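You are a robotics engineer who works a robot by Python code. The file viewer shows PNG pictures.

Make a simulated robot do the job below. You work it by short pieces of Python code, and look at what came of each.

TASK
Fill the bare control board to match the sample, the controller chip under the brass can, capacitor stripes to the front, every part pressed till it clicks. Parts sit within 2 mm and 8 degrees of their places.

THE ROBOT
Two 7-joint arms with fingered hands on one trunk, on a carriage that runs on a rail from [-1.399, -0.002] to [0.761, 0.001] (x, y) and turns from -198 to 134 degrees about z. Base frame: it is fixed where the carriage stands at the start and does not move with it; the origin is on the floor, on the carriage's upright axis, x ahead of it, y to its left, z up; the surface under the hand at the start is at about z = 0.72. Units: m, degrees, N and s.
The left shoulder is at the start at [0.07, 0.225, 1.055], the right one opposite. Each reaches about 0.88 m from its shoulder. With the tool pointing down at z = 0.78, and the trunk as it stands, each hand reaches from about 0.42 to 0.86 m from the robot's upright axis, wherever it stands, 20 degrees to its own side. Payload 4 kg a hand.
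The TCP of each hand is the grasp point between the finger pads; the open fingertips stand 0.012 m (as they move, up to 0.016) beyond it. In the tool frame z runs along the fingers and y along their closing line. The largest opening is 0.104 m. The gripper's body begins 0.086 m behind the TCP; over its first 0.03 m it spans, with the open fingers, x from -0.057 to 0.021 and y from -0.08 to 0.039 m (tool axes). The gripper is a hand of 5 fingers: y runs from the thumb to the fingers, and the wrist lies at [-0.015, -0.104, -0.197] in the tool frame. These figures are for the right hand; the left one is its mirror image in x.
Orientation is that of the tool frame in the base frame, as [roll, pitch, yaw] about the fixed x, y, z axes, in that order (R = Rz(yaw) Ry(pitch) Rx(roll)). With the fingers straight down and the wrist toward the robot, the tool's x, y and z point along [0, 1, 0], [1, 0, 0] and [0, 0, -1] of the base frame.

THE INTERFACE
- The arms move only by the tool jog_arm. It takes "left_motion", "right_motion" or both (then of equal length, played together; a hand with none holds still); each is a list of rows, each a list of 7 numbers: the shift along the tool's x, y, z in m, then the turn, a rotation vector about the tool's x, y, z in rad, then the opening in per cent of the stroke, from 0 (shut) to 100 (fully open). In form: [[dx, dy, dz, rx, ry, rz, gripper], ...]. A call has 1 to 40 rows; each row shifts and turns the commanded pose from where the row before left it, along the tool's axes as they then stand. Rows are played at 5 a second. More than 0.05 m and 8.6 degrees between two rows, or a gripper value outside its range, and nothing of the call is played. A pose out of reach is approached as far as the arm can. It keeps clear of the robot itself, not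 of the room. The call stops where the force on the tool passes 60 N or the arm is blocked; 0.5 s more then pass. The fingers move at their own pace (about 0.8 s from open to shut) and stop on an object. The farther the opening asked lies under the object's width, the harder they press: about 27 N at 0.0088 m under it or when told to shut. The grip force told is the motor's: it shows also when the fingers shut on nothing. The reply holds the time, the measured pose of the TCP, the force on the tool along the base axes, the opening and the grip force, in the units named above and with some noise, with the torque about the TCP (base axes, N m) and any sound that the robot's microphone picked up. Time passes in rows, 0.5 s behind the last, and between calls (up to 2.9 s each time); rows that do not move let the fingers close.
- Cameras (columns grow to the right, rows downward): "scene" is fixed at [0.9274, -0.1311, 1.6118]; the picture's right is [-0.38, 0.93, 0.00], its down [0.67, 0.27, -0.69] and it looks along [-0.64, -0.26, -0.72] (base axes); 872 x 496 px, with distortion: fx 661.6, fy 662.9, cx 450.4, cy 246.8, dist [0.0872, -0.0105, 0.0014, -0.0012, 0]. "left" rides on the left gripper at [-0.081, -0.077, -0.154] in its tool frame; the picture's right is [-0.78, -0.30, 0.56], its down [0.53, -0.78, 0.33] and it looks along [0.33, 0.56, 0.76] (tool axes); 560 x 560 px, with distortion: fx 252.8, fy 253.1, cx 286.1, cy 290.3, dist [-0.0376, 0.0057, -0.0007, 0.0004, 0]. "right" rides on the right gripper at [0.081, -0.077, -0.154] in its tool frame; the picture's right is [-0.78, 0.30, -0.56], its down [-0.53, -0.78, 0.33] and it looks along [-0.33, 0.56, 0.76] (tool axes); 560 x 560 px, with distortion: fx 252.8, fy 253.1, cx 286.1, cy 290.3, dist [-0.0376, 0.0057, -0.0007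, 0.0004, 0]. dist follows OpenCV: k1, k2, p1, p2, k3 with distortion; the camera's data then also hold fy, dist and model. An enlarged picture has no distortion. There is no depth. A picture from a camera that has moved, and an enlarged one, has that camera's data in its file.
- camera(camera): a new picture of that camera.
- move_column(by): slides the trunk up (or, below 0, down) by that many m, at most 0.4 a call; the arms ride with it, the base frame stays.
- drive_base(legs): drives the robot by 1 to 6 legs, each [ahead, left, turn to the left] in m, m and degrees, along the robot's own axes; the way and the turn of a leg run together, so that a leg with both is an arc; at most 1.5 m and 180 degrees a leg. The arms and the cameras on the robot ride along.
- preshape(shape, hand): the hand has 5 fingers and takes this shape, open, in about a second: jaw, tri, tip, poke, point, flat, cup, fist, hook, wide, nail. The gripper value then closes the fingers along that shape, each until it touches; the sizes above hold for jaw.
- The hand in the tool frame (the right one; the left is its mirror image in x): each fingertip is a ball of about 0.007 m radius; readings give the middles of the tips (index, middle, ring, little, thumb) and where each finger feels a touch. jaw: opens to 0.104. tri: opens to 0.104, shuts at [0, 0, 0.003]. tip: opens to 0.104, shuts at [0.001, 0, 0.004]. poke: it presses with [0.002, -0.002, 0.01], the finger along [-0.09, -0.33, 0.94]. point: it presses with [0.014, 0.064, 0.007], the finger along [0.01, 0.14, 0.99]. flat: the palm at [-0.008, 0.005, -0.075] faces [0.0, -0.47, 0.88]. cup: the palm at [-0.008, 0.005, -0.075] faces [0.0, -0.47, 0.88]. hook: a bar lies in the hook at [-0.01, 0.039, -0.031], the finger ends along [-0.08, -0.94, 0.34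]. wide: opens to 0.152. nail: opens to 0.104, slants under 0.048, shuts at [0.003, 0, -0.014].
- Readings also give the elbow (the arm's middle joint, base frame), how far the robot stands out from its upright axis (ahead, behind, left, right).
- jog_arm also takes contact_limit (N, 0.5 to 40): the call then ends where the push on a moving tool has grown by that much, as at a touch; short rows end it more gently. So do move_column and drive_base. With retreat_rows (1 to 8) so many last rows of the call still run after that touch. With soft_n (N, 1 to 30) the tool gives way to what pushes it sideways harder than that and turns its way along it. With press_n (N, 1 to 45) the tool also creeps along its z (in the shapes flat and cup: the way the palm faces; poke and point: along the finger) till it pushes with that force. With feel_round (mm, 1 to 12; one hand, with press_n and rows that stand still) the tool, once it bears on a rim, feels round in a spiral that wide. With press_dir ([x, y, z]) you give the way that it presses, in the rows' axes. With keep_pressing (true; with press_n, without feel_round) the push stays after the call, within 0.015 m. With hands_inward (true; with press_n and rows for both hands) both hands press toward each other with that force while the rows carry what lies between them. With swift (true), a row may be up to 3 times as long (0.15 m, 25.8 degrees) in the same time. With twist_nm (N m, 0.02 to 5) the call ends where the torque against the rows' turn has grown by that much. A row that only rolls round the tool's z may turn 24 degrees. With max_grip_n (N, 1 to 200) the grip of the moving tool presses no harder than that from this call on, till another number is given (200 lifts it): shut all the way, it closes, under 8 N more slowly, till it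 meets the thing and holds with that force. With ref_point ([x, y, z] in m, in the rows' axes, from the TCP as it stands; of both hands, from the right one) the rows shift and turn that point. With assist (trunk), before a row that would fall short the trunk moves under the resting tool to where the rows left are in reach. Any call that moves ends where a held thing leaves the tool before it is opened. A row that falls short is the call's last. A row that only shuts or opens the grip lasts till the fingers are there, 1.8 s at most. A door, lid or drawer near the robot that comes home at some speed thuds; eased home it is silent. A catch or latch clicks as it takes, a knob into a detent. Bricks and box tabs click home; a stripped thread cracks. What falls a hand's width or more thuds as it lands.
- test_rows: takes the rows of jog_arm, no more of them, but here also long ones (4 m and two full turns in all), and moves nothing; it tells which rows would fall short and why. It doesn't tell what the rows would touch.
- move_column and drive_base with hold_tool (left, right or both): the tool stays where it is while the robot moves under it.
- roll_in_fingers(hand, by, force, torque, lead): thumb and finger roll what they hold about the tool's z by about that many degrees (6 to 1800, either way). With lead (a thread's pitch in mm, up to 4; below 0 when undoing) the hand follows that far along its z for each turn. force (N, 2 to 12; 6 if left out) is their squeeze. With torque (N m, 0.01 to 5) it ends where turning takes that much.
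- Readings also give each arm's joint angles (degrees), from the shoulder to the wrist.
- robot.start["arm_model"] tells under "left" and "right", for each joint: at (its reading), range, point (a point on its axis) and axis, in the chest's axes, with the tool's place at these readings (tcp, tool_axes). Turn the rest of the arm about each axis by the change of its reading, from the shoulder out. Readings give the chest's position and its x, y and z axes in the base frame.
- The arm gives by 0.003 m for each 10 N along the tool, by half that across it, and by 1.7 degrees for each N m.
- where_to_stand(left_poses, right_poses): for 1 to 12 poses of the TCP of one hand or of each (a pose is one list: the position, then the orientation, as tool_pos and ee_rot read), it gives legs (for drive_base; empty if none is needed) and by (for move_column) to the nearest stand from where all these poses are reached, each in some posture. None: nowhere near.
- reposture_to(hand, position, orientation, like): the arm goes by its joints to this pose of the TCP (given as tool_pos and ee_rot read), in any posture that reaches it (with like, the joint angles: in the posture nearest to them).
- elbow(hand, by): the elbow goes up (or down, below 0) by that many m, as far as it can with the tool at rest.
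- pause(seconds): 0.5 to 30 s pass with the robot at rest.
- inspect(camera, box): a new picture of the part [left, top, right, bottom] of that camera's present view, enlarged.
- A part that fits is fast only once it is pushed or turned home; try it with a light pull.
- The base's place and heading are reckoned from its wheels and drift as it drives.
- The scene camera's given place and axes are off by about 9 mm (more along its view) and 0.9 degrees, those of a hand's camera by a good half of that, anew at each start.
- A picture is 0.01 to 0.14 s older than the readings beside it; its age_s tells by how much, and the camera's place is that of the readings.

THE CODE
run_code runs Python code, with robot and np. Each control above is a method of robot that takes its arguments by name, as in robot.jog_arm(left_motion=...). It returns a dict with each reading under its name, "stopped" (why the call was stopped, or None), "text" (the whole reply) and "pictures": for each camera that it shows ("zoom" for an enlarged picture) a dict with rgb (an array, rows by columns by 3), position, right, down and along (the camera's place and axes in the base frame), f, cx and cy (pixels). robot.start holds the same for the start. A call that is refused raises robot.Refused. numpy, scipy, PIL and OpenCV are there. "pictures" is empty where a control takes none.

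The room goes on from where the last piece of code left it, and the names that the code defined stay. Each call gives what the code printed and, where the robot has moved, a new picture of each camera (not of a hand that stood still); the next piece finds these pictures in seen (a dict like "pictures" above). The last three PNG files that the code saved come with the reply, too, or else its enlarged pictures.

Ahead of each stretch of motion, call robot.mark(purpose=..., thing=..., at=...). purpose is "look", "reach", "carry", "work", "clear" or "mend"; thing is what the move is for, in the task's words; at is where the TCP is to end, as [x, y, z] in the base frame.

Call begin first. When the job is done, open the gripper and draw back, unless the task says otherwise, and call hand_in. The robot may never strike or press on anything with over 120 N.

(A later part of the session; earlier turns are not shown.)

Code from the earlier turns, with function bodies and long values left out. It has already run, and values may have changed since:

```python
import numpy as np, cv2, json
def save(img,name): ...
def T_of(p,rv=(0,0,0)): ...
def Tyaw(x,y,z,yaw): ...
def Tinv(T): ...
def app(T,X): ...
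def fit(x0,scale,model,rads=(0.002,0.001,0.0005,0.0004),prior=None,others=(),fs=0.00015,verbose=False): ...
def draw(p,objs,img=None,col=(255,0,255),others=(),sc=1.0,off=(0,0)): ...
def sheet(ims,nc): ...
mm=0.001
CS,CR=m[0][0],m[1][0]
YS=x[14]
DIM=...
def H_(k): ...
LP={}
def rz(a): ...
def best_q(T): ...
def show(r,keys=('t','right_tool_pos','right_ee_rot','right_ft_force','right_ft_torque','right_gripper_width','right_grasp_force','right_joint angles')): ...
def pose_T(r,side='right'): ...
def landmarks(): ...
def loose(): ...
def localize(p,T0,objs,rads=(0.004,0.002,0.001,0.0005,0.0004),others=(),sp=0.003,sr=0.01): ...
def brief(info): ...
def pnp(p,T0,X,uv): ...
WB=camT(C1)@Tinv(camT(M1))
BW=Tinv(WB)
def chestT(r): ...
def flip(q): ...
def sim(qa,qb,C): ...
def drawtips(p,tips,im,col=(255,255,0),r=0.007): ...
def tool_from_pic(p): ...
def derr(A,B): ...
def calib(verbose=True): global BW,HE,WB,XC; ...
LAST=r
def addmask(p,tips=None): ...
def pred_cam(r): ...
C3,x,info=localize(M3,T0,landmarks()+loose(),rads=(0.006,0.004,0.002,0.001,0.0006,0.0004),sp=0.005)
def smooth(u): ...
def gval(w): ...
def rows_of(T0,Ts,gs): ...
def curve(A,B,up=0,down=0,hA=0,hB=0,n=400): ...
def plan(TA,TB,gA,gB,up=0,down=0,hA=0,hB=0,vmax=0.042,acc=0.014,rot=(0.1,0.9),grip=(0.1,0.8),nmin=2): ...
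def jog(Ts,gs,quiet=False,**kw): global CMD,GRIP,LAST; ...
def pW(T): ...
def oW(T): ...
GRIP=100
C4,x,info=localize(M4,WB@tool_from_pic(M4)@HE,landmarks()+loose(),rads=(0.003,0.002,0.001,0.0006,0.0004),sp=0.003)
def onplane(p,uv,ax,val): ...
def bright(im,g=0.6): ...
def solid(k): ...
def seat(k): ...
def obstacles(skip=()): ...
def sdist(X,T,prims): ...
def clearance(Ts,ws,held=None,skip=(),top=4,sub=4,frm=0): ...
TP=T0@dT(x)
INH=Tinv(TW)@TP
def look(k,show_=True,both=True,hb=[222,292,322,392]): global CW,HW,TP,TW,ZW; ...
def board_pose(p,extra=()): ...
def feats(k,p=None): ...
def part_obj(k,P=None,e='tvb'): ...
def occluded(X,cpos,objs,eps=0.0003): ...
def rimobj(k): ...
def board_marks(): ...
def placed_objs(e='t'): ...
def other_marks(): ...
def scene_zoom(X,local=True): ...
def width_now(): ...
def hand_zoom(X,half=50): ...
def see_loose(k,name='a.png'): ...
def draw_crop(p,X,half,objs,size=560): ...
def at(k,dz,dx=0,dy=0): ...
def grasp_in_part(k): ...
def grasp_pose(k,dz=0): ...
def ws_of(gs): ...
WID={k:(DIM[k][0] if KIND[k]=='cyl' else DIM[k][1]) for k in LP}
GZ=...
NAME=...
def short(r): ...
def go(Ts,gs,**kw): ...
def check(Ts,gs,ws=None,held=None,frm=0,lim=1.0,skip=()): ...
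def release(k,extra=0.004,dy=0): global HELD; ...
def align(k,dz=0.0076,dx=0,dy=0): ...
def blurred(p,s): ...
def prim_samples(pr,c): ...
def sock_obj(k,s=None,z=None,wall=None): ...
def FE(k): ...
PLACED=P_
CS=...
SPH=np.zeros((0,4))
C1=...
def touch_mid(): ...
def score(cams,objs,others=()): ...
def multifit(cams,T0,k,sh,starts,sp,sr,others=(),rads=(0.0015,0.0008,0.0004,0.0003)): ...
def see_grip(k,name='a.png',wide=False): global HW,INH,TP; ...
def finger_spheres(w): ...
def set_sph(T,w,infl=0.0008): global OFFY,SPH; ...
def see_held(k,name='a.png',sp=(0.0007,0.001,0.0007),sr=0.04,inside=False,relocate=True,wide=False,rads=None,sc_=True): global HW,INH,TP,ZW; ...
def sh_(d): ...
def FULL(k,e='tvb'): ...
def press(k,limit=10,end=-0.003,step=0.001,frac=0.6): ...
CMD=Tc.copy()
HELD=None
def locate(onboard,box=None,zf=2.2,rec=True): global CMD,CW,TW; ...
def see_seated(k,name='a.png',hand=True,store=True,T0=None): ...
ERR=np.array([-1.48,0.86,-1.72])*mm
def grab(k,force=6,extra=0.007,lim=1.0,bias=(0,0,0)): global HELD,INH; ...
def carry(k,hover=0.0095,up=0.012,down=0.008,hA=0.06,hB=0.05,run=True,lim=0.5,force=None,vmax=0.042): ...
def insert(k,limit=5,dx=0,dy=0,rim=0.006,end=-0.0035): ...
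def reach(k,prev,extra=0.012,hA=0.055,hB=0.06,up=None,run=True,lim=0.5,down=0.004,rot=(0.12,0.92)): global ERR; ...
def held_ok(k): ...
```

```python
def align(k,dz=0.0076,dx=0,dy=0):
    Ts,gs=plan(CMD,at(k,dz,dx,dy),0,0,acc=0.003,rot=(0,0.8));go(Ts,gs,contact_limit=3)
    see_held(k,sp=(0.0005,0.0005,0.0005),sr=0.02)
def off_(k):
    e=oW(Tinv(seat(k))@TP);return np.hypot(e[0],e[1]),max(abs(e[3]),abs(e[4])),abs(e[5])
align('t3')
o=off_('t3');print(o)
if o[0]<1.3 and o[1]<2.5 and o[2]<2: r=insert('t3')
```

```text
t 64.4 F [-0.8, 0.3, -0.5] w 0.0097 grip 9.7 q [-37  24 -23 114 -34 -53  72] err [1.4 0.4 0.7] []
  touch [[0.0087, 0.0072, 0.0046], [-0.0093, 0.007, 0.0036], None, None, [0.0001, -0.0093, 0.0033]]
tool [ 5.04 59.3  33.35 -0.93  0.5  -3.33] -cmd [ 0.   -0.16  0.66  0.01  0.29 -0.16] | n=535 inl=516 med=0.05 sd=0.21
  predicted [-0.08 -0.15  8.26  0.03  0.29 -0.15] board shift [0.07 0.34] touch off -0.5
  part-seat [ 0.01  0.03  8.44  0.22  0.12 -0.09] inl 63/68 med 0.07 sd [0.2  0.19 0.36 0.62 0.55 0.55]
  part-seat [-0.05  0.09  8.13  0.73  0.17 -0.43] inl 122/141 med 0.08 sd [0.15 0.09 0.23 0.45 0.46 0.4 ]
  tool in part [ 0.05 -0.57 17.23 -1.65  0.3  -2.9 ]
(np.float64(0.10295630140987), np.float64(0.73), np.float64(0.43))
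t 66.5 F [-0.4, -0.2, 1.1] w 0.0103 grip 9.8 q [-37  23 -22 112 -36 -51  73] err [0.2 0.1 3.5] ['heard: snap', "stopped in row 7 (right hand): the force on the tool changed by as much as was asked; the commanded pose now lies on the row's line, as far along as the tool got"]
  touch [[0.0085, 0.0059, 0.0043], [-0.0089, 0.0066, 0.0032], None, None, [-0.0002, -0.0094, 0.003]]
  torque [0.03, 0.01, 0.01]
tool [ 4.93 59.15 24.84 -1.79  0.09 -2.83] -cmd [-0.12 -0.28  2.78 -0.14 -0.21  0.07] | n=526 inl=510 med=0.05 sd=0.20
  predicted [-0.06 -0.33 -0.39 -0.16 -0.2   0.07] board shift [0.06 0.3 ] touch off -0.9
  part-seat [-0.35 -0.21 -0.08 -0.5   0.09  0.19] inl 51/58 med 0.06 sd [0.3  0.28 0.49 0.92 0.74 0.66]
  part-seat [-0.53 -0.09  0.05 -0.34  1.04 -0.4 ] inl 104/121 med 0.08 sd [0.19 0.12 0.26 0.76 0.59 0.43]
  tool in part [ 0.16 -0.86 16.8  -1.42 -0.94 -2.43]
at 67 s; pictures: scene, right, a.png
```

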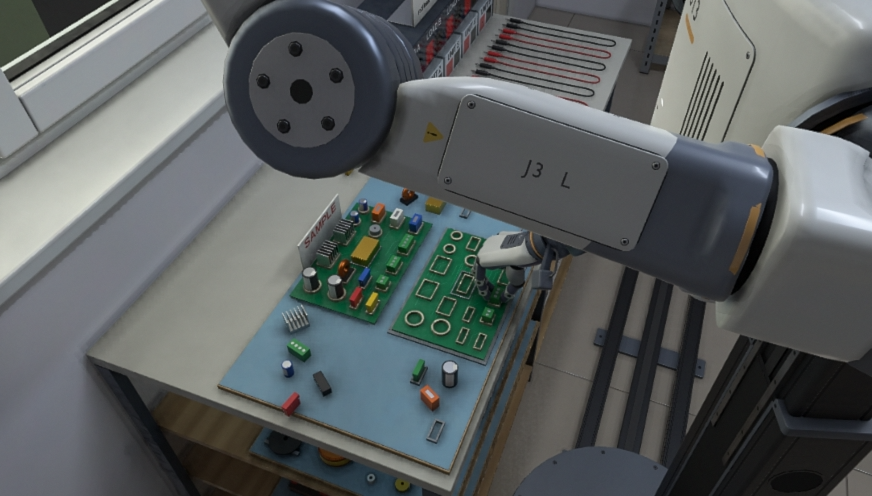

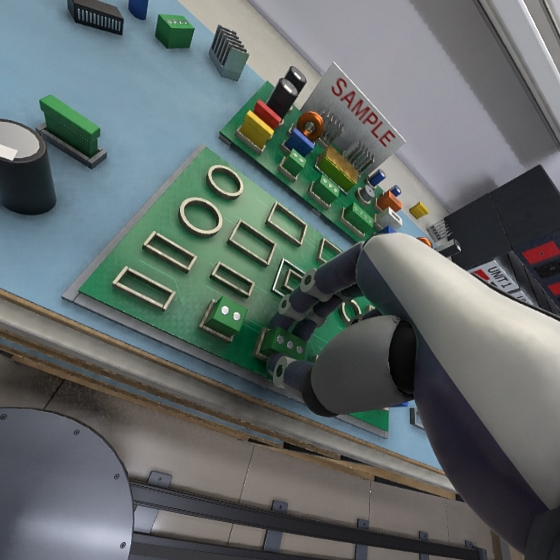

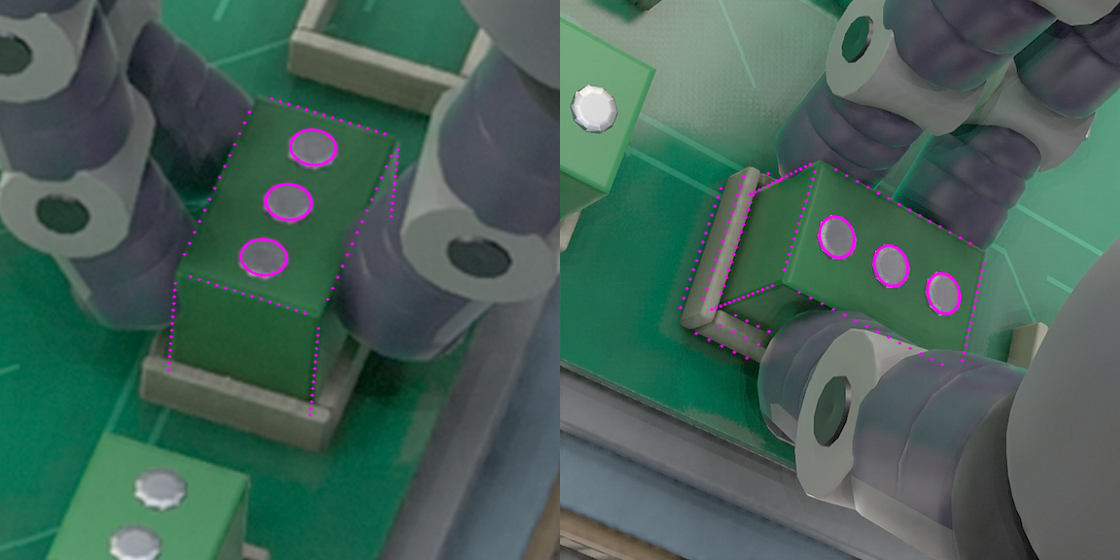

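```python
for k in('yellow','redfilm','bluefilm'):GZ[k]=21.7
def release(k,extra=0.004,dy=0):
    global HELD
    robot.mark(purpose='clear',thing=NAME[k],at=[float(v) for v in CMD[:3,3]])
    off=touch_mid()+dy  # tool y of the part's middle
    w=WID[k]*mm+extra+2*abs(off)
    r=go([T_of(-BW[:3,1]*0)@CMD],[gval(w)]);PLACED.append(k);HELD=None;print('  opened to',round(w*1000,1))
def pick(k,force=7,extra=0.007,lim=1.0):
    global ETOT
    b=ERR*0.3+np.array([-0.0002,0,0.0004]);grab(k,force=force,bias=b,extra=extra,lim=lim)
    if HELD!=k:return False
    c0=CMD.copy();see_grip(k,name='b.png');ETOT=ERR+CMD[:3,3]-c0[:3,3];return held_ok(k)
def carry(k,hover=0.0095,up=0.012,down=0.008,hA=0.06,hB=0.05,run=True,lim=0.5,force=None,vmax=0.042,rot=(0.12,0.85)):
    B=T_of(ETOT*0.9+np.array([0,0,-0.0003]))
    Ts,gs=plan(CMD,B@at(k,hover+0.001),0,0,up=up,down=down,hA=hA,hB=hB,rot=rot,vmax=vmax)
    Ts.append(B@at(k,hover));gs.append(0)
    ok=check(Ts,gs,ws=[WID[k]*mm]*(len(Ts)+1),held=(k,INH),frm=1,lim=lim)
    if ok and run:
        robot.mark(purpose='carry',thing=NAME[k],at=[float(v) for v in at(k,0)[:3,3]]);go(Ts,gs,**({'max_grip_n':force} if force else {}))
        see_held(k);return True
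    print('NOT RUN');return False
release('t3');reach('yellow','t3',hA=0.08,hB=0.12)
```

```text
t 67.9 F [0.2, -0.2, 0.3] w 0.0242 grip 0.2 q [-36  23 -22 112 -36 -51  73] err [-0.1 -0.3 -1.9] []
  opened to 23.2
rows 17 clear [(3.6, 'rim_t3', 'thumb', 0.0), (6.8, 'board', 'thumb', 0.0), (10.1, 'yellow', 'index', 17.0), (14.8, 'mat', 'thumb', 0.0)] 
  after lift [(10.1, 'yellow', 'index', 15.0), (17.7, 't3', 'thumb', 0.0)]
t 71.6 F [-0.7, -0.3, -0.4] w 0.0226 grip 0.1 q [ 26  42 -30  37  61 -24  -4] err [ 0.7  0.9 -0.2] []
tool [-220.99 -336.58   28.22   -0.26   -0.03   -0.1 ] -cmd [-0.59 -0.05  0.24 -0.26 -0.03 -0.6 ] | n=101 inl=90 med=0.08 sd=0.48
yellow [-220.4  -336.29  -12.22   -2.16] moved [-0.01  0.24  0.   -2.67] inl 51/56
  seated t3 [-0.38  0.4   0.08  1.01  1.36 -0.48] inl 55/63 med 0.09 sd [0.65 0.19 0.81 0.78 0.74 0.45] board [0.04 0.31]
at 72 s; pictures: scene, right, a.png, b.png
```

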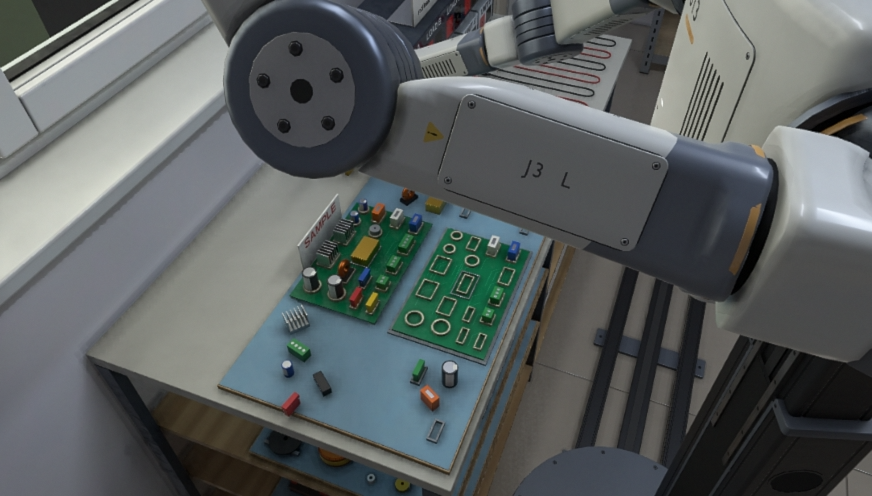

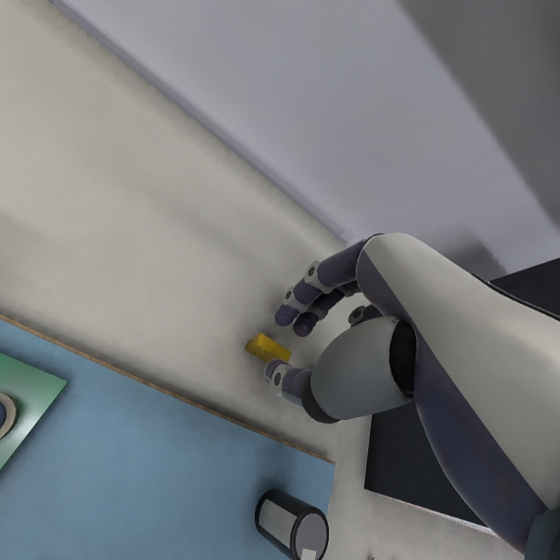

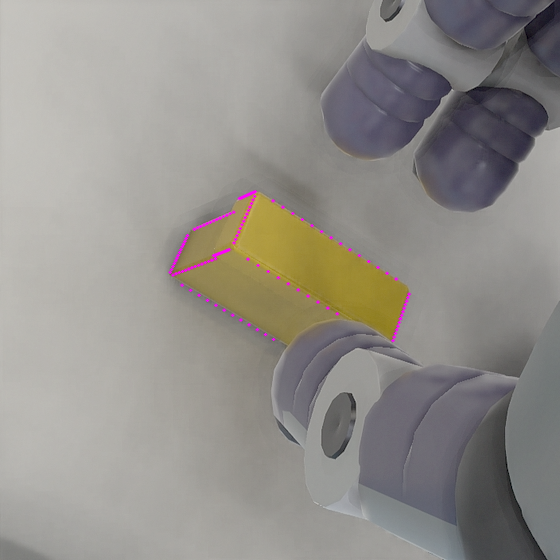

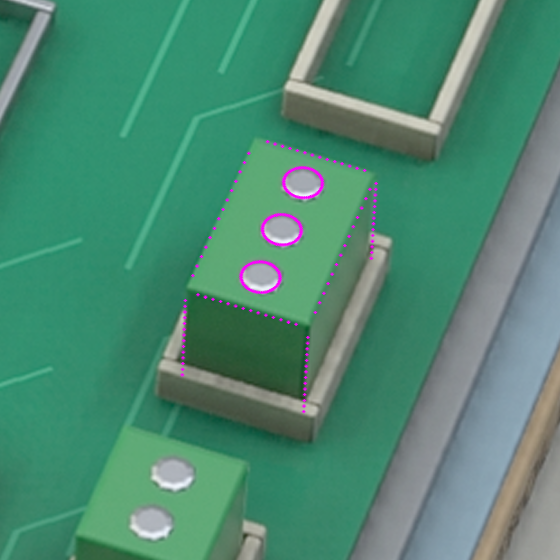

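```python
k='yellow';h=hand_zoom(app(part_obj(k)[0],[0,0,0.013]),47)
def film(d,e='tvb'):
    d=np.array(d)*mm
    return [dict(k='box',L=d[0],W=d[1],z0=d[6],z1=d[2]-d[5],e=e.replace('t','')),dict(k='box',L=d[3],W=d[4],z0=d[2]-d[5],z1=d[2],e='tvb',wb=0.4)]
SPH0=SPH.copy()
def mdl(x):
    d=x[:7];o=lambda P,z:Tyaw(P[0]*mm,P[1]*mm,z,P[2])
    Y=(o(x[7:10],-0.0122),film(d));R_=(o(x[10:13],0),film(d));B=(o(x[13:16],0),film(d))
    return [(h,[Y]),(CS,[Y,R_,B]),(CR,[Y,R_]),(C1,[Y,B]),(C4,[R_]),(C3,[R_])]
x0=np.r_[26,8,25,28.6,9.4,6,1.2,LP['yellow'][[0,1]],-0.5,LP['redfilm'][[0,1,3]],LP['bluefilm'][[0,1,3]]]
x,info=fit(x0,[1]*16,mdl,rads=(0.0008,0.0005,0.0004),prior=lambda x:(x[:7]-x0[:7])/1.0);print(x,info['inl'],info['nvis'],info['med'],info['sd'])
m=mdl(x)
save(sheet([draw_crop(h,m[0][1][0][0][:3,3]+[0,0,0.013],0.02,m[0][1]),draw_crop(h,m[0][1][0][0][:3,3]+[0,0,0.013],0.02,[]),draw_crop(CS,m[1][1][1][0][:3,3]+[0,0,0.013],0.022,m[1][1]),draw_crop(CS,m[1][1][2][0][:3,3]+[0,0,0.013],0.022,m[1][1])],2),'a.png')
```

```text
[  25.5978    7.8797   24.75     28.3048    8.7252    5.9437    0.9037 -220.443  -336.5787   -1.795   305.2129 -156.1712  -10.6685 -277.1691  -47.1065
   66.9746] 607 761 0.08235075034467287 [0.0932 0.0955 0.0857 0.0872 0.0946 0.2486 0.0912 0.0483 0.0625 0.367  0.0463 0.0433 0.2471 0.056  0.0533 0.3291]
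at 72 s; pictures: a.png
```

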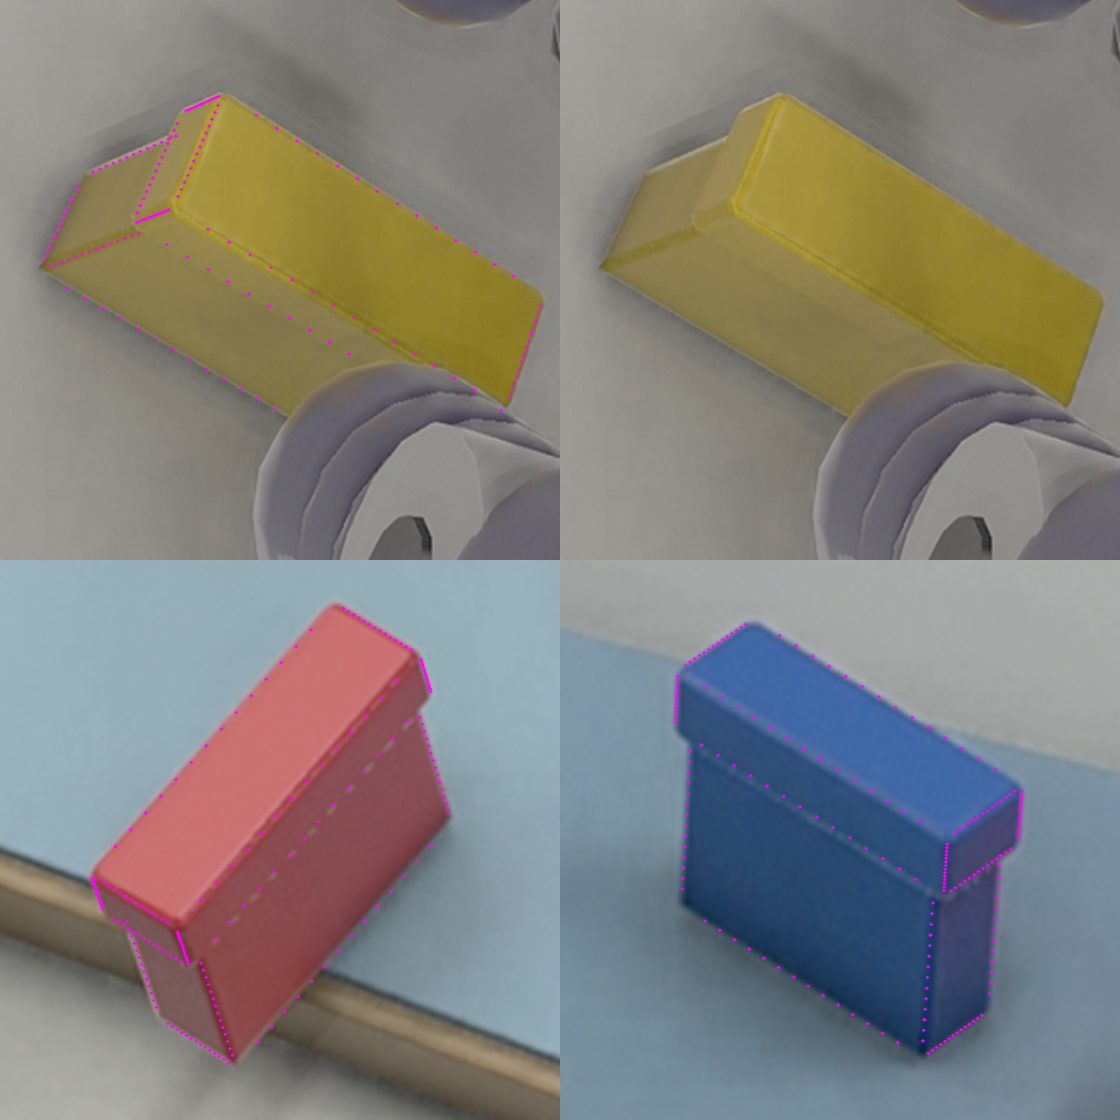

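```python
for k in('yellow','redfilm','bluefilm','greenfilm'):DIM[k]=[25.8,7.95,24.75,28.3,8.8,6];WID[k]=9.0
LP['yellow'][[0,1,3]]=x[7:10];LP['redfilm'][[0,1,3]]=x[10:13];LP['bluefilm'][[0,1,3]]=x[13:16]
if pick('yellow',extra=0.006): carry('yellow',hA=0.14,hB=0.07,force=10,up=0.02)
```

```text
rows 4 clear [(14.6, 'table', 'index', 4.0), (32.0, 'hs1', 'ring', 4.0), (32.4, 'mat', 'thumb', 4.0), (53.0, 'cap2', 'thumb', 4.0)] 
t 74.1 F [-0.4, -0.9, 0.2] w 0.0063 grip 7.0 q [ 29  39 -30  30  63 -22  -8] err [1.  1.3 0. ] []
  touch [[0.0097, 0.0054, 0.0037], [-0.0096, 0.0039, 0.0037], None, None, [0.0001, -0.0052, 0.0026]]
tool [-220.33 -335.98   13.13    0.18    0.01   -1.2 ] -cmd [ 0.49  0.61 -0.02  0.18  0.01  0.59] | n=28 inl=27 med=0.07 sd=0.76
  part moved [ 0.07  0.32  0.33  0.91  0.46 -2.  ] inl 44/48 med 0.05 tool in part [-0.18  0.68 25.02 -0.75 -0.4   2.61]
rows 19 clear [(3.4, 'rim_yellow', 'part', 19.0), (9.3, 'table', 'part', 1.0), (9.4, 'board', 'part', 19.0), (17.4, 'mat', 'part', 19.0)] 
t 78.2 F [-1.0, 0.2, -0.2] w 0.0065 grip 9.7 q [-24  23 -39 112 -36 -64  73] err [ 0.5 -0.3 -0.4] []
  touch [[0.0095, 0.0051, 0.0036], [-0.0081, 0.0041, 0.0042], None, None, [0.0002, -0.0048, 0.0028]]
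tool [98.09 64.66 42.77 -0.73 -0.33  2.37] -cmd [ 0.37 -0.52  0.35  0.02  0.07 -0.24] | n=184 inl=178 med=0.03 sd=0.46
  predicted [ 0.24 -0.01  9.76  0.02  0.07 -0.24] board shift [0.05 0.23] touch off -0.7
  part-seat [ 0.54  1.27 10.    2.85 -0.37  0.06] inl 46/48 med 0.02 sd [0.26 0.32 0.53 0.76 0.63 1.01]
  part-seat [ 0.46  1.19  9.85  2.69 -0.09  0.35] inl 98/110 med 0.03 sd [0.17 0.11 0.25 0.41 0.55 0.42]
  tool in part [-0.34  0.64 24.93 -3.42 -0.14  2.03]
at 78 s; pictures: scene, right, b.png, a.png
```

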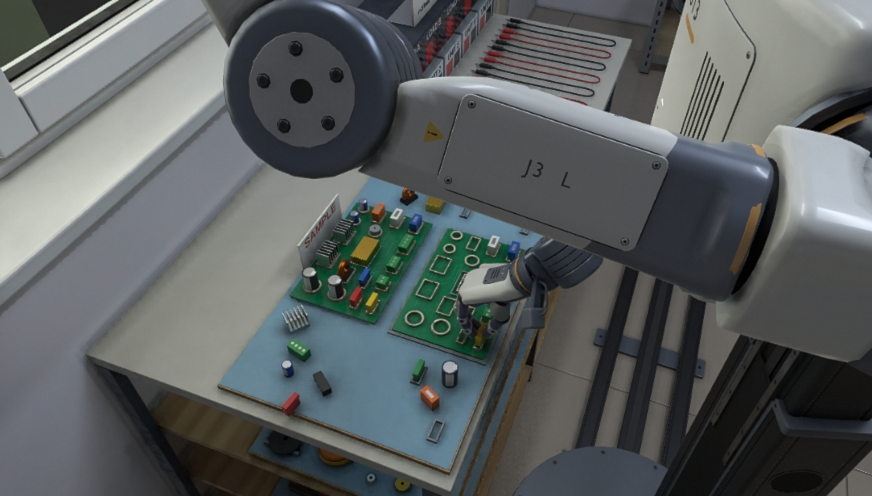

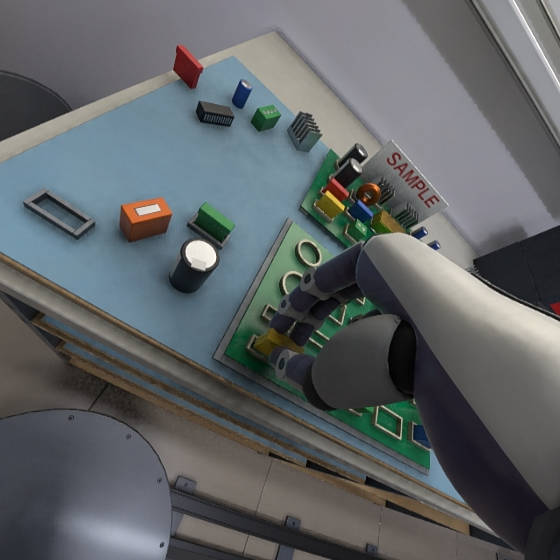

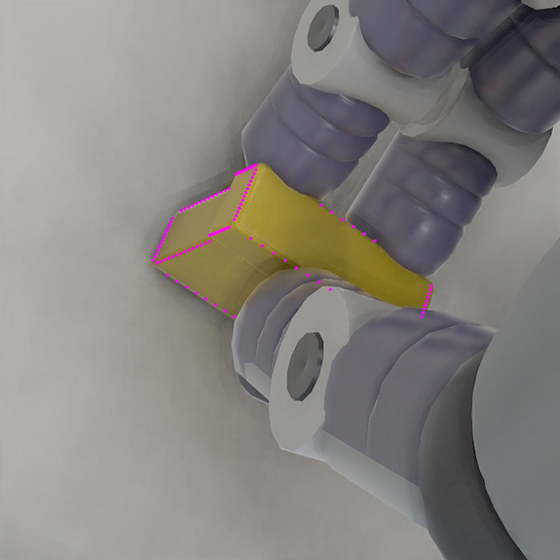

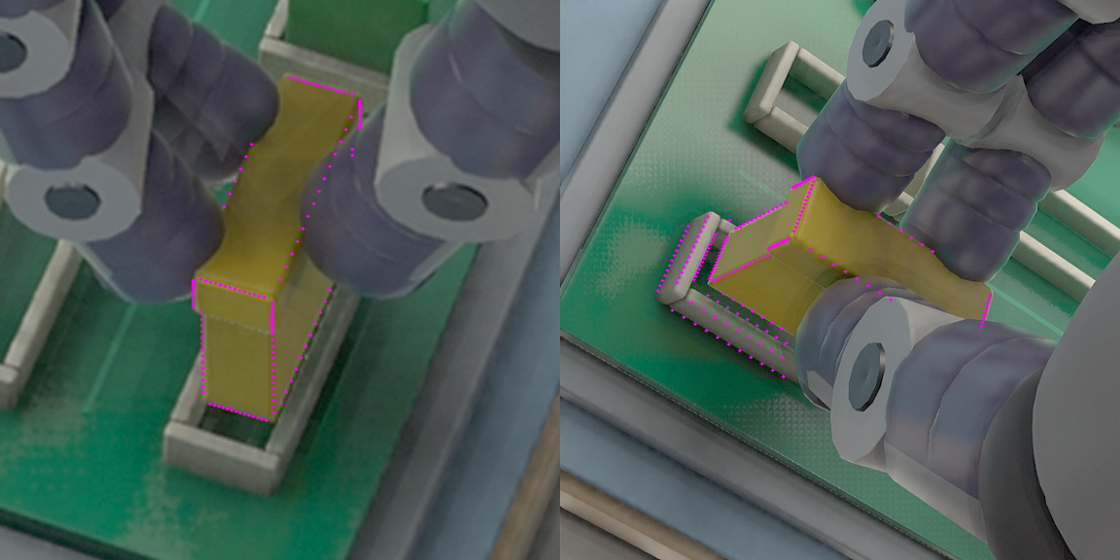

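```python
def seat_it(k,tol=(1.0,2.5,1.5),pre=(0.9,1.5,1.2),**kw):
    o=off_(k)
    if o[0]>pre[0] or o[1]>pre[1] or o[2]>pre[2]:
        align(k,dz=0.0076 if k!='can' else 0.0076);o=off_(k)
    if o[0]<tol[0] and o[1]<tol[1] and o[2]<tol[2]: return insert(k,**kw)
    print('NOT INSERTED',o)
r=seat_it('yellow')
```

```text
t 79.2 F [-0.3, -0.9, -0.2] w 0.0065 grip 10.1 q [-24  23 -40 111 -40 -63  76] err [0.1 0.3 0.6] []
  touch [[0.0088, 0.005, 0.0032], [-0.0078, 0.004, 0.0038], None, None, [0.0002, -0.0054, 0.003]]
tool [97.91 63.56 40.53 -3.25 -0.17  2.37] -cmd [ 0.25 -1.08  0.    0.17 -0.03  0.34] | n=186 inl=179 med=0.03 sd=0.44
  predicted [ 0.26 -1.    7.6   0.17 -0.02  0.34] board shift [0.03 0.25] touch off -0.9
  part-seat [ 0.31 -0.88  7.72  0.43 -0.1   0.08] inl 47/48 med 0.03 sd [0.2  0.26 0.39 0.63 0.55 0.8 ]
  part-seat [ 0.35 -0.72  7.85  0.2   0.04 -0.48] inl 103/111 med 0.05 sd [0.15 0.1  0.22 0.39 0.5  0.36]
  tool in part [-0.46  0.37 24.68 -3.45 -0.2   2.85]
t 81.3 F [0.3, 0.2, 2.9] w 0.005 grip 9.7 q [-24  23 -40 109 -41 -61  78] err [-0.4  0.2  3.3] ['heard: snap', "stopped in row 7 (right hand): the force on the tool changed by as much as was asked; the commanded pose now lies on the row's line, as far along as the tool got"]
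  touch [[0.0094, 0.0054, 0.0027], [-0.0073, 0.0035, 0.0049], None, None, [-0.0006, -0.0056, 0.0031]]
  torque [0.01, -0.03, -0.05]
tool [97.77 64.23 32.17 -3.73 -0.34  2.4 ] -cmd [ 0.23 -0.14  2.95 -0.28 -0.14 -0.45] | n=169 inl=163 med=0.03 sd=0.42
  predicted [ 0.29 -0.26 -0.5  -0.27 -0.15 -0.44] board shift [0.04 0.1 ] touch off -0.8
  part-seat [ 0.07 -0.36 -0.14 -0.43 -0.07 -0.83] inl 35/37 med 0.06 sd [0.28 0.37 0.53 1.04 0.86 1.03]
  part-seat [-0.26  0.54  0.17  1.27  1.03 -2.17] inl 83/90 med 0.07 sd [0.16 0.11 0.28 0.76 0.72 0.41]
  tool in part [-0.39  0.23 24.   -5.08 -1.26  4.6 ]
at 81 s; pictures: scene, right, a.png
```

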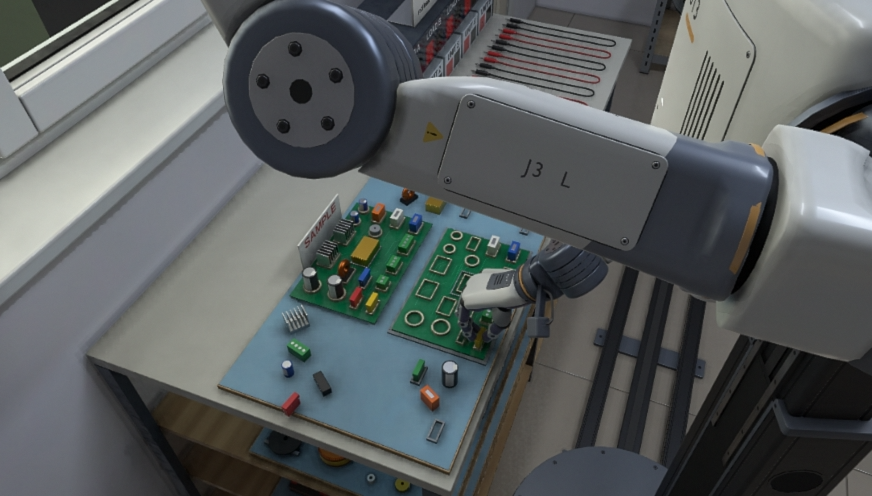

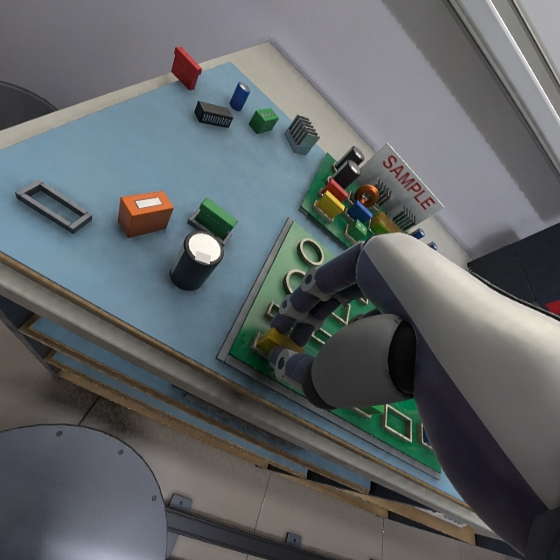

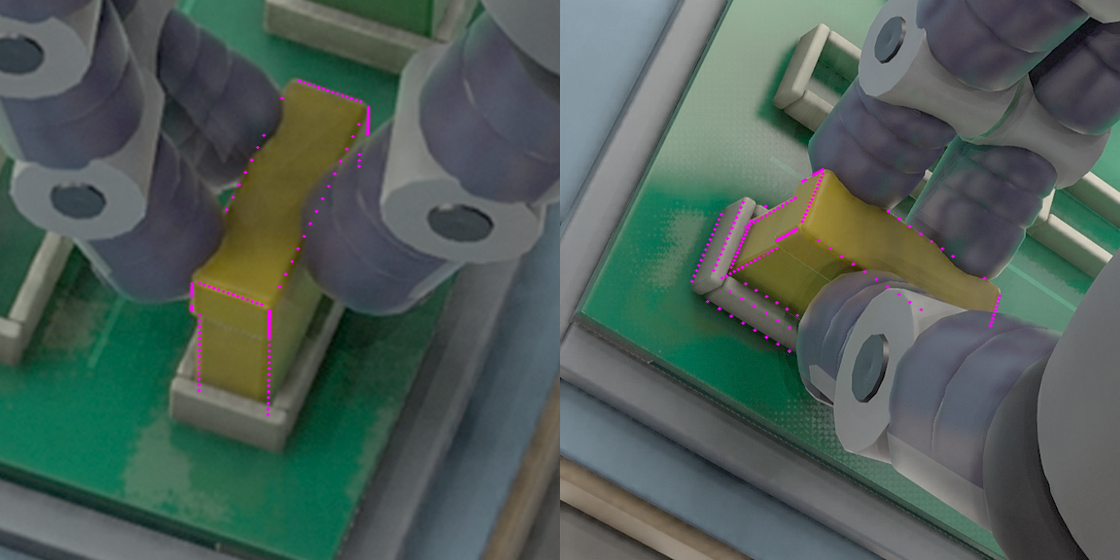

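```python
release('yellow');reach('redfilm','yellow',hA=0.075,hB=0.06)
```

```text
t 82.7 F [0.6, -1.1, 1.0] w 0.0137 grip 0.0 q [-24  23 -40 109 -41 -61  78] err [-0.8  0.5 -0.1] []
  opened to 14.2
rows 13 clear [(9.7, 'rim_yellow', 'thumb', 0.0), (10.1, 'redfilm', 'index', 13.0), (12.0, 'rim_redfilm', 'index', 0.0), (13.8, 'board', 'thumb', 0.0)] 
  after lift [(10.1, 'redfilm', 'index', 11.0), (19.5, 'yellow', 'thumb', 0.0)]
t 85.7 F [0.0, -0.6, 0.1] w 0.0197 grip 0.2 q [ 29  -1 -56  59 -14 -72  87] err [1.9 1.5 0.3] []
tool [ 306.12 -155.74   40.94   -0.12   -0.01  -10.4 ] -cmd [ 0.91  0.43  1.12 -0.12 -0.01  0.27] | n=132 inl=119 med=0.08 sd=0.47
redfilm [ 305.12 -156.25   -0.13  -10.36] moved [-0.1  -0.08  0.    0.31] inl 50/56
  seated yellow [ 0.08  0.46  0.34  1.47 -0.37 -2.42] inl 51/57 med 0.05 sd [0.62 0.2  0.89 0.63 1.1  0.35] board [0.03 0.12]
at 86 s; pictures: scene, right, a.png, b.png
```

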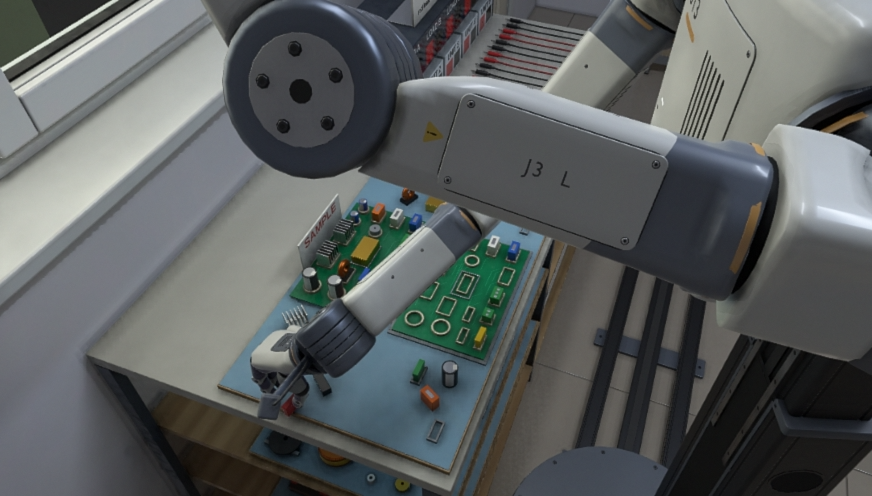

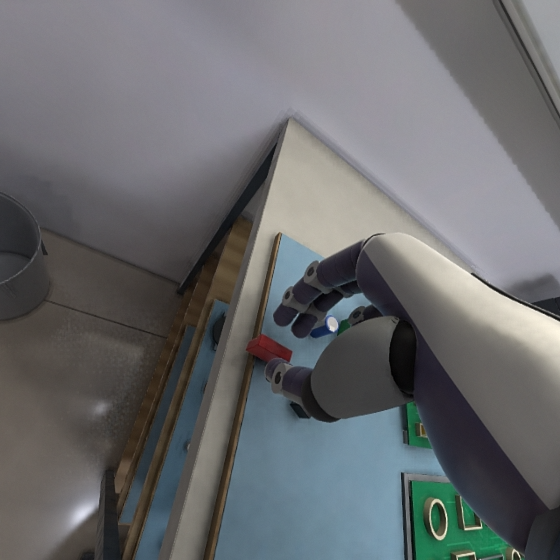

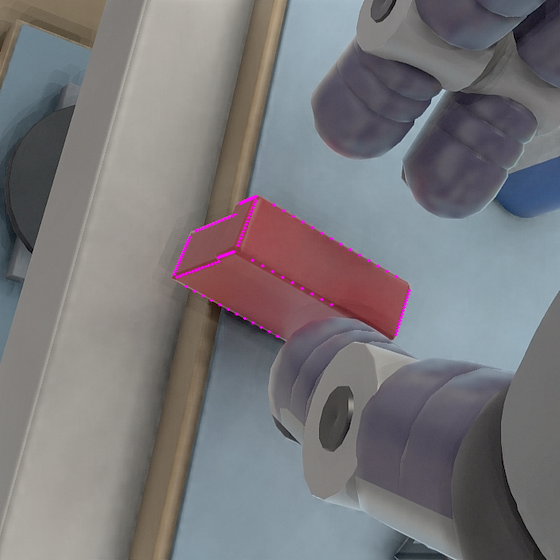

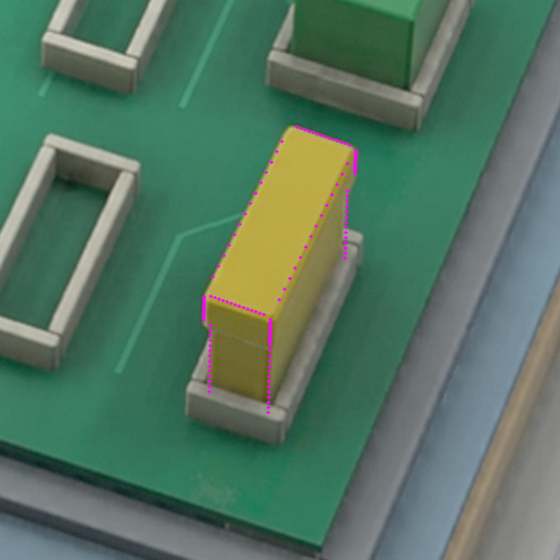

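```python
if pick('redfilm',extra=0.006):
    if carry('redfilm',hA=0.07,hB=0.06,force=9,up=0.012,down=0.018):
        print(clearance([WB@at('redfilm',0)],[0.009],top=2))
```

```text
rows 4 clear [(15.2, 'mat', 'index', 4.0), (25.4, 'scap2', 'middle', 4.0), (27.0, 'table', 'index', 4.0), (35.2, 'chip', 'thumb', 4.0)] 
t 87.8 F [-0.4, -0.5, 0.3] w 0.0071 grip 7.2 q [ 30  -1 -58  55 -13 -70  89] err [-0.3  0.6 -1.2] []
  touch [[0.009, 0.0038, 0.0044], [-0.0079, 0.0038, 0.0037], None, None, [0.0, -0.0058, 0.0033]]
tool [ 305.14 -155.58   24.93   -0.1     0.07  -10.42] -cmd [-0.05  0.54 -0.58 -0.1   0.07 -0.06] | n=21 inl=20 med=0.02 sd=1.48
  part moved [-0.7   1.69  0.29 -0.29  0.79 -0.03] inl 81/94 med 0.03 tool in part [ 0.27 -1.15 24.77  0.19 -0.72 -0.04]
rows 13 clear [(3.7, 'rim_redfilm', 'part', 13.0), (8.2, 'yellow', 'thumb', 13.0), (9.3, 'mat', 'part', 1.0), (9.7, 'board', 'part', 13.0)] 
t 91.0 F [-0.6, 1.1, 0.4] w 0.0053 grip 9.2 q [  0  37 -64 110 -23 -76  94] err [-1.3  1.4 -0.2] []
  touch [[0.0087, 0.0032, 0.0032], [-0.0088, 0.003, 0.0041], None, None, [0.0002, -0.0061, 0.0022]]
tool [97.83 34.59 42.16  0.31 -0.7  -0.02] -cmd [-1.22  0.86 -0.3   0.12  0.02  0.02] | n=306 inl=287 med=0.05 sd=0.31
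  predicted [-0.45  1.79  9.39  0.12  0.02  0.02] board shift [-0.04  0.09] touch off -0.4
  part-seat [ 0.08  2.17  9.81  2.38 -0.5   0.15] inl 47/49 med 0.06 sd [0.28 0.32 0.53 0.78 0.66 1.05]
  part-seat [-0.04  2.42  9.41  3.85 -0.34 -1.34] inl 104/108 med 0.06 sd [0.19 0.13 0.28 0.46 0.59 0.45]
  tool in part [ 0.06 -0.17 24.82 -3.53 -0.27  1.35]
[(2.6, 'yellow', 'thumb', 0.0), (9.2, 'rim_redfilm', 'index', 0.0)]
at 91 s; pictures: scene, right, b.png, a.png
```

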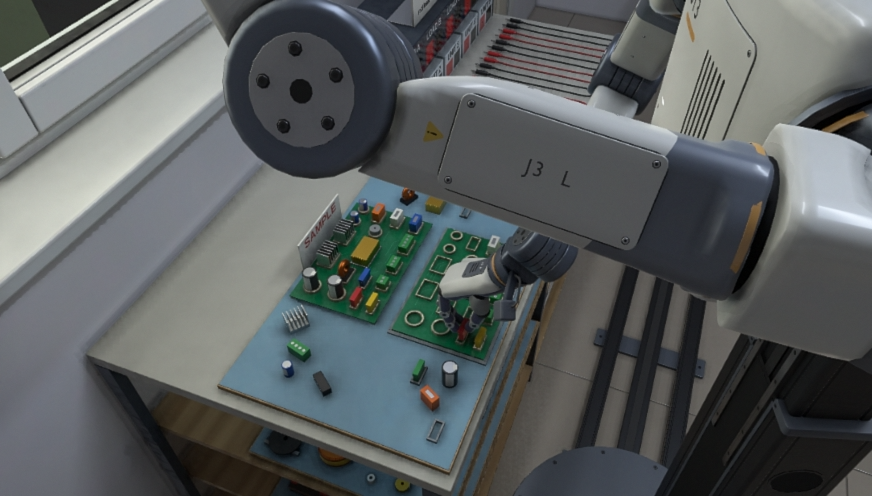

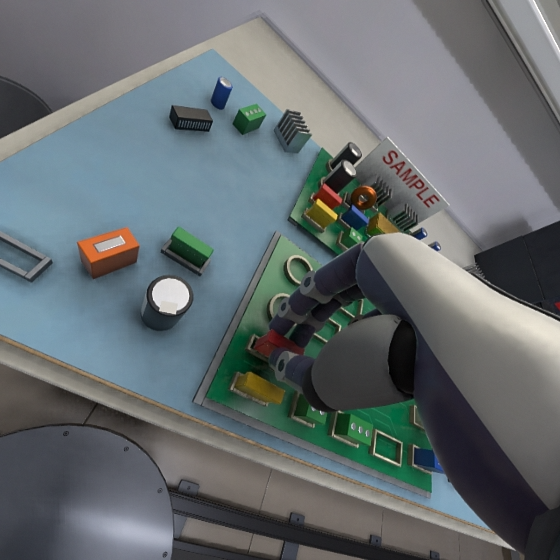

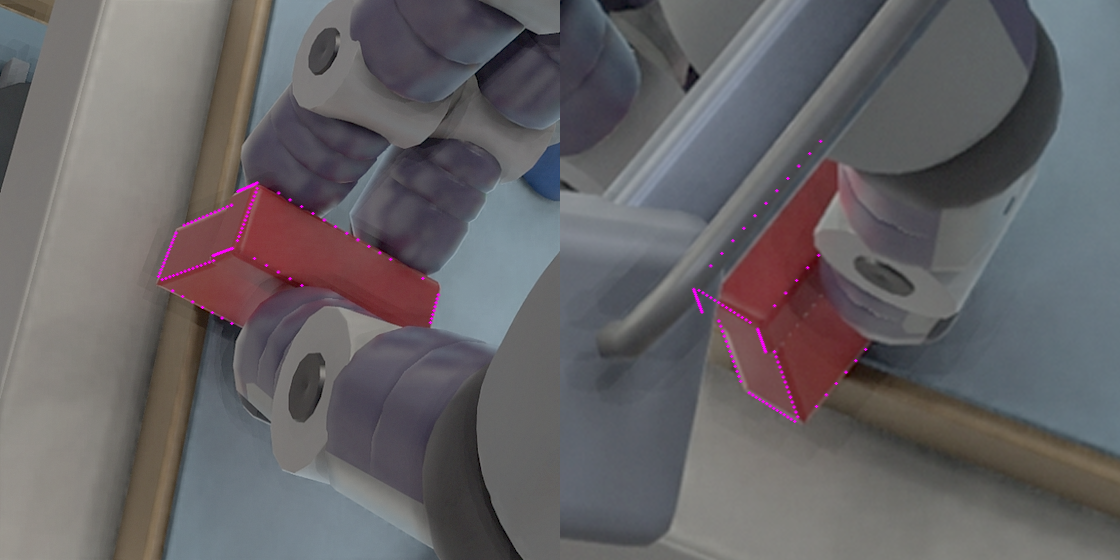

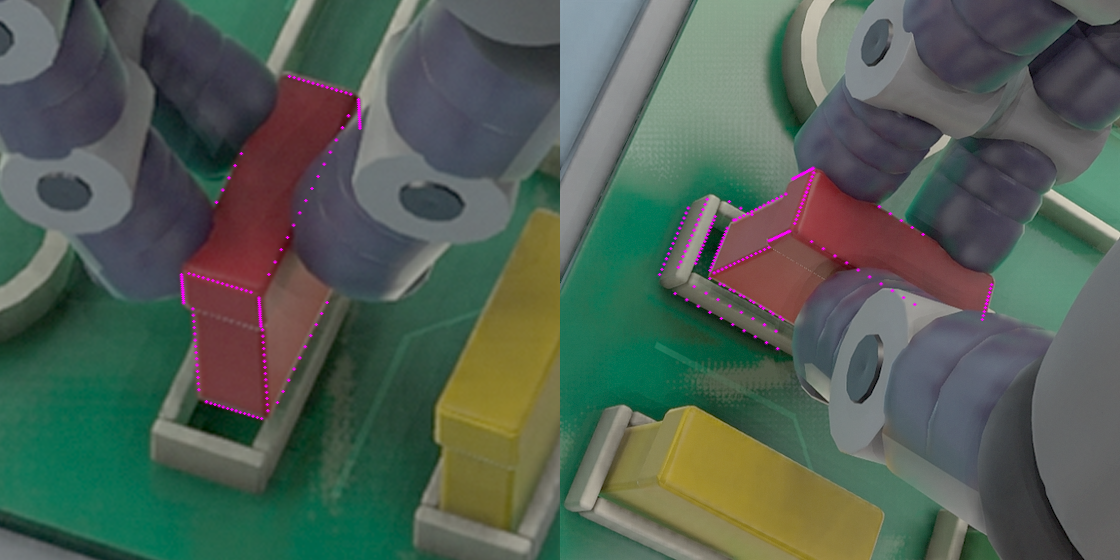

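```python
SPH0=SPH.copy();SPH=np.zeros((0,4))
for k in('yellow','redfilm','bluefilm'):
    T0=T_of((0,YS,0))@seat(k);sh=FULL(k,'tv');rim=obstacles()['rim_'+k];rim=(T0,rim[1])
    for c in (CS,CR):
        sc,T,info=multifit([c],T0,k,sh,[(0,0,0,0,0,0)],(0.001,0.001,0.0002),0.05,[rim]);print(k,oW(Tinv(T0)@T),info['inl'],info['nvis'])
SPH=SPH0
hy=hand_zoom(app(seat('yellow'),[0,0,0.013]),50);rim=obstacles()['rim_yellow']
for cams in ([hy],[hy,ZW],[ZW]):
    sc,T,info=multifit(cams,seat('yellow'),'yellow',FULL('yellow','tv'),[(0,0,0,0,0,0)],(0.001,0.001,0.0003),0.05,[rim]);print('placed yellow',oW(Tinv(seat('yellow'))@T),info['inl'],info['nvis'])
save(sheet([draw(hy,[(T,FULL('yellow','tv'))],bright(hy['rgb'])),draw_crop(ZW,T[:3,3]+[0,0,0.012],0.025,[(T,FULL('yellow','tv'))])],2),'a.png')
```

```text
yellow [-0.47 -0.07  0.01 -0.18  0.86 -0.91] 53 57
yellow [ 0.3   0.09  0.01 -0.02 -0.45 -1.13] 45 55
redfilm [-0.16  0.07  0.01  0.21 -0.17 -0.72] 51 57
redfilm [ 0.25  0.37  0.01  0.46 -0.31  0.9 ] 43 55
bluefilm [-0.21 -0.05  0.01 -0.05  0.09  0.03] 52 57
bluefilm [ 0.27  0.61  0.01  1.35 -0.49  0.25] 44 59
placed yellow [-0.25  0.08  0.03  0.24  0.05 -2.2 ] 53 57
placed yellow [-0.55  0.18 -0.04  0.65  0.9  -2.48] 102 115
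placed yellow [-0.66  0.49  0.03  1.52  1.56 -2.49] 51 57
at 91 s; pictures: a.png
```

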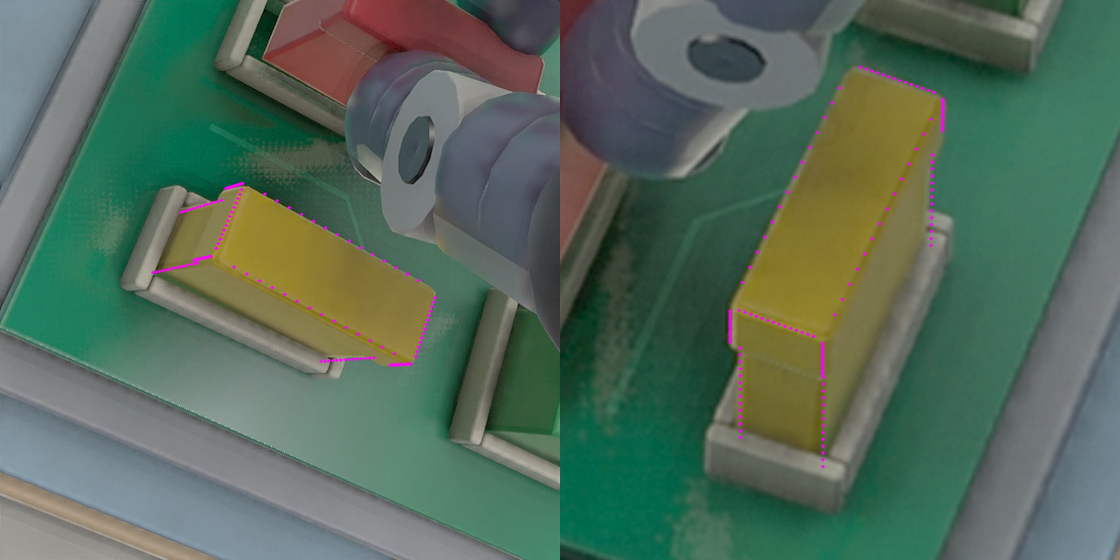

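```python
r=seat_it('redfilm')
```

```text
t 91.9 F [-0.6, 0.5, 0.0] w 0.0053 grip 9.0 q [ -1  36 -66 109 -28 -75  96] err [ 0.6 -0.1  0.6] []
  touch [[0.0094, 0.0033, 0.0043], [-0.0083, 0.0033, 0.004], None, None, [0.0003, -0.006, 0.0028]]
tool [98.24 33.05 41.34 -3.45 -0.26  1.25] -cmd [ 0.18 -0.78  0.92  0.08  0.01 -0.1 ] | n=337 inl=310 med=0.05 sd=0.28
  predicted [ 0.18 -0.74  8.52  0.08  0.02 -0.1 ] board shift [0.04 0.07] touch off -1.0
  part-seat [ 0.21 -0.65  8.65  0.25 -0.07 -0.4 ] inl 44/48 med 0.05 sd [0.2  0.26 0.39 0.64 0.57 0.81]
  part-seat [ 0.17 -0.71  8.38  0.38 -0.05 -0.32] inl 90/105 med 0.07 sd [0.17 0.13 0.26 0.43 0.55 0.46]
  tool in part [ 0.09 -0.08 24.96 -3.83 -0.2   1.57]
t 94.1 F [-0.3, -0.9, 1.5] w 0.006 grip 9.6 q [ -2  36 -66 107 -30 -74  97] err [-0.1 -0.5  1.4] ['heard: snap', "stopped in row 7 (right hand): the force on the tool changed by as much as was asked; the commanded pose now lies on the row's line, as far along as the tool got"]
  touch [[0.0079, 0.0032, 0.003], [-0.0092, 0.0039, 0.0032], None, None, [0.0004, -0.0061, 0.0027]]
  torque [0.01, -0.01, -0.04]
tool [98.16 33.53 31.69 -3.9  -0.42  1.77] -cmd [ 0.07 -0.39  1.65 -0.07 -0.22  0.2 ] | n=316 inl=293 med=0.05 sd=0.29
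  predicted [ 0.16 -0.42 -1.27 -0.06 -0.23  0.2 ] board shift [0.12 0.04] touch off -1.0
  part-seat [-0.35 -0.45 -0.71 -0.15  0.12 -0.32] inl 28/32 med 0.05 sd [0.3  0.37 0.52 1.05 0.93 1.03]
  part-seat [-0.3  -0.23 -0.64  0.23  0.31  0.26] inl 74/83 med 0.06 sd [0.19 0.13 0.3  0.75 0.82 0.48]
  tool in part [ 0.33 -0.14 24.33 -4.13 -0.73  1.52]
at 94 s; pictures: scene, right, a.png
```

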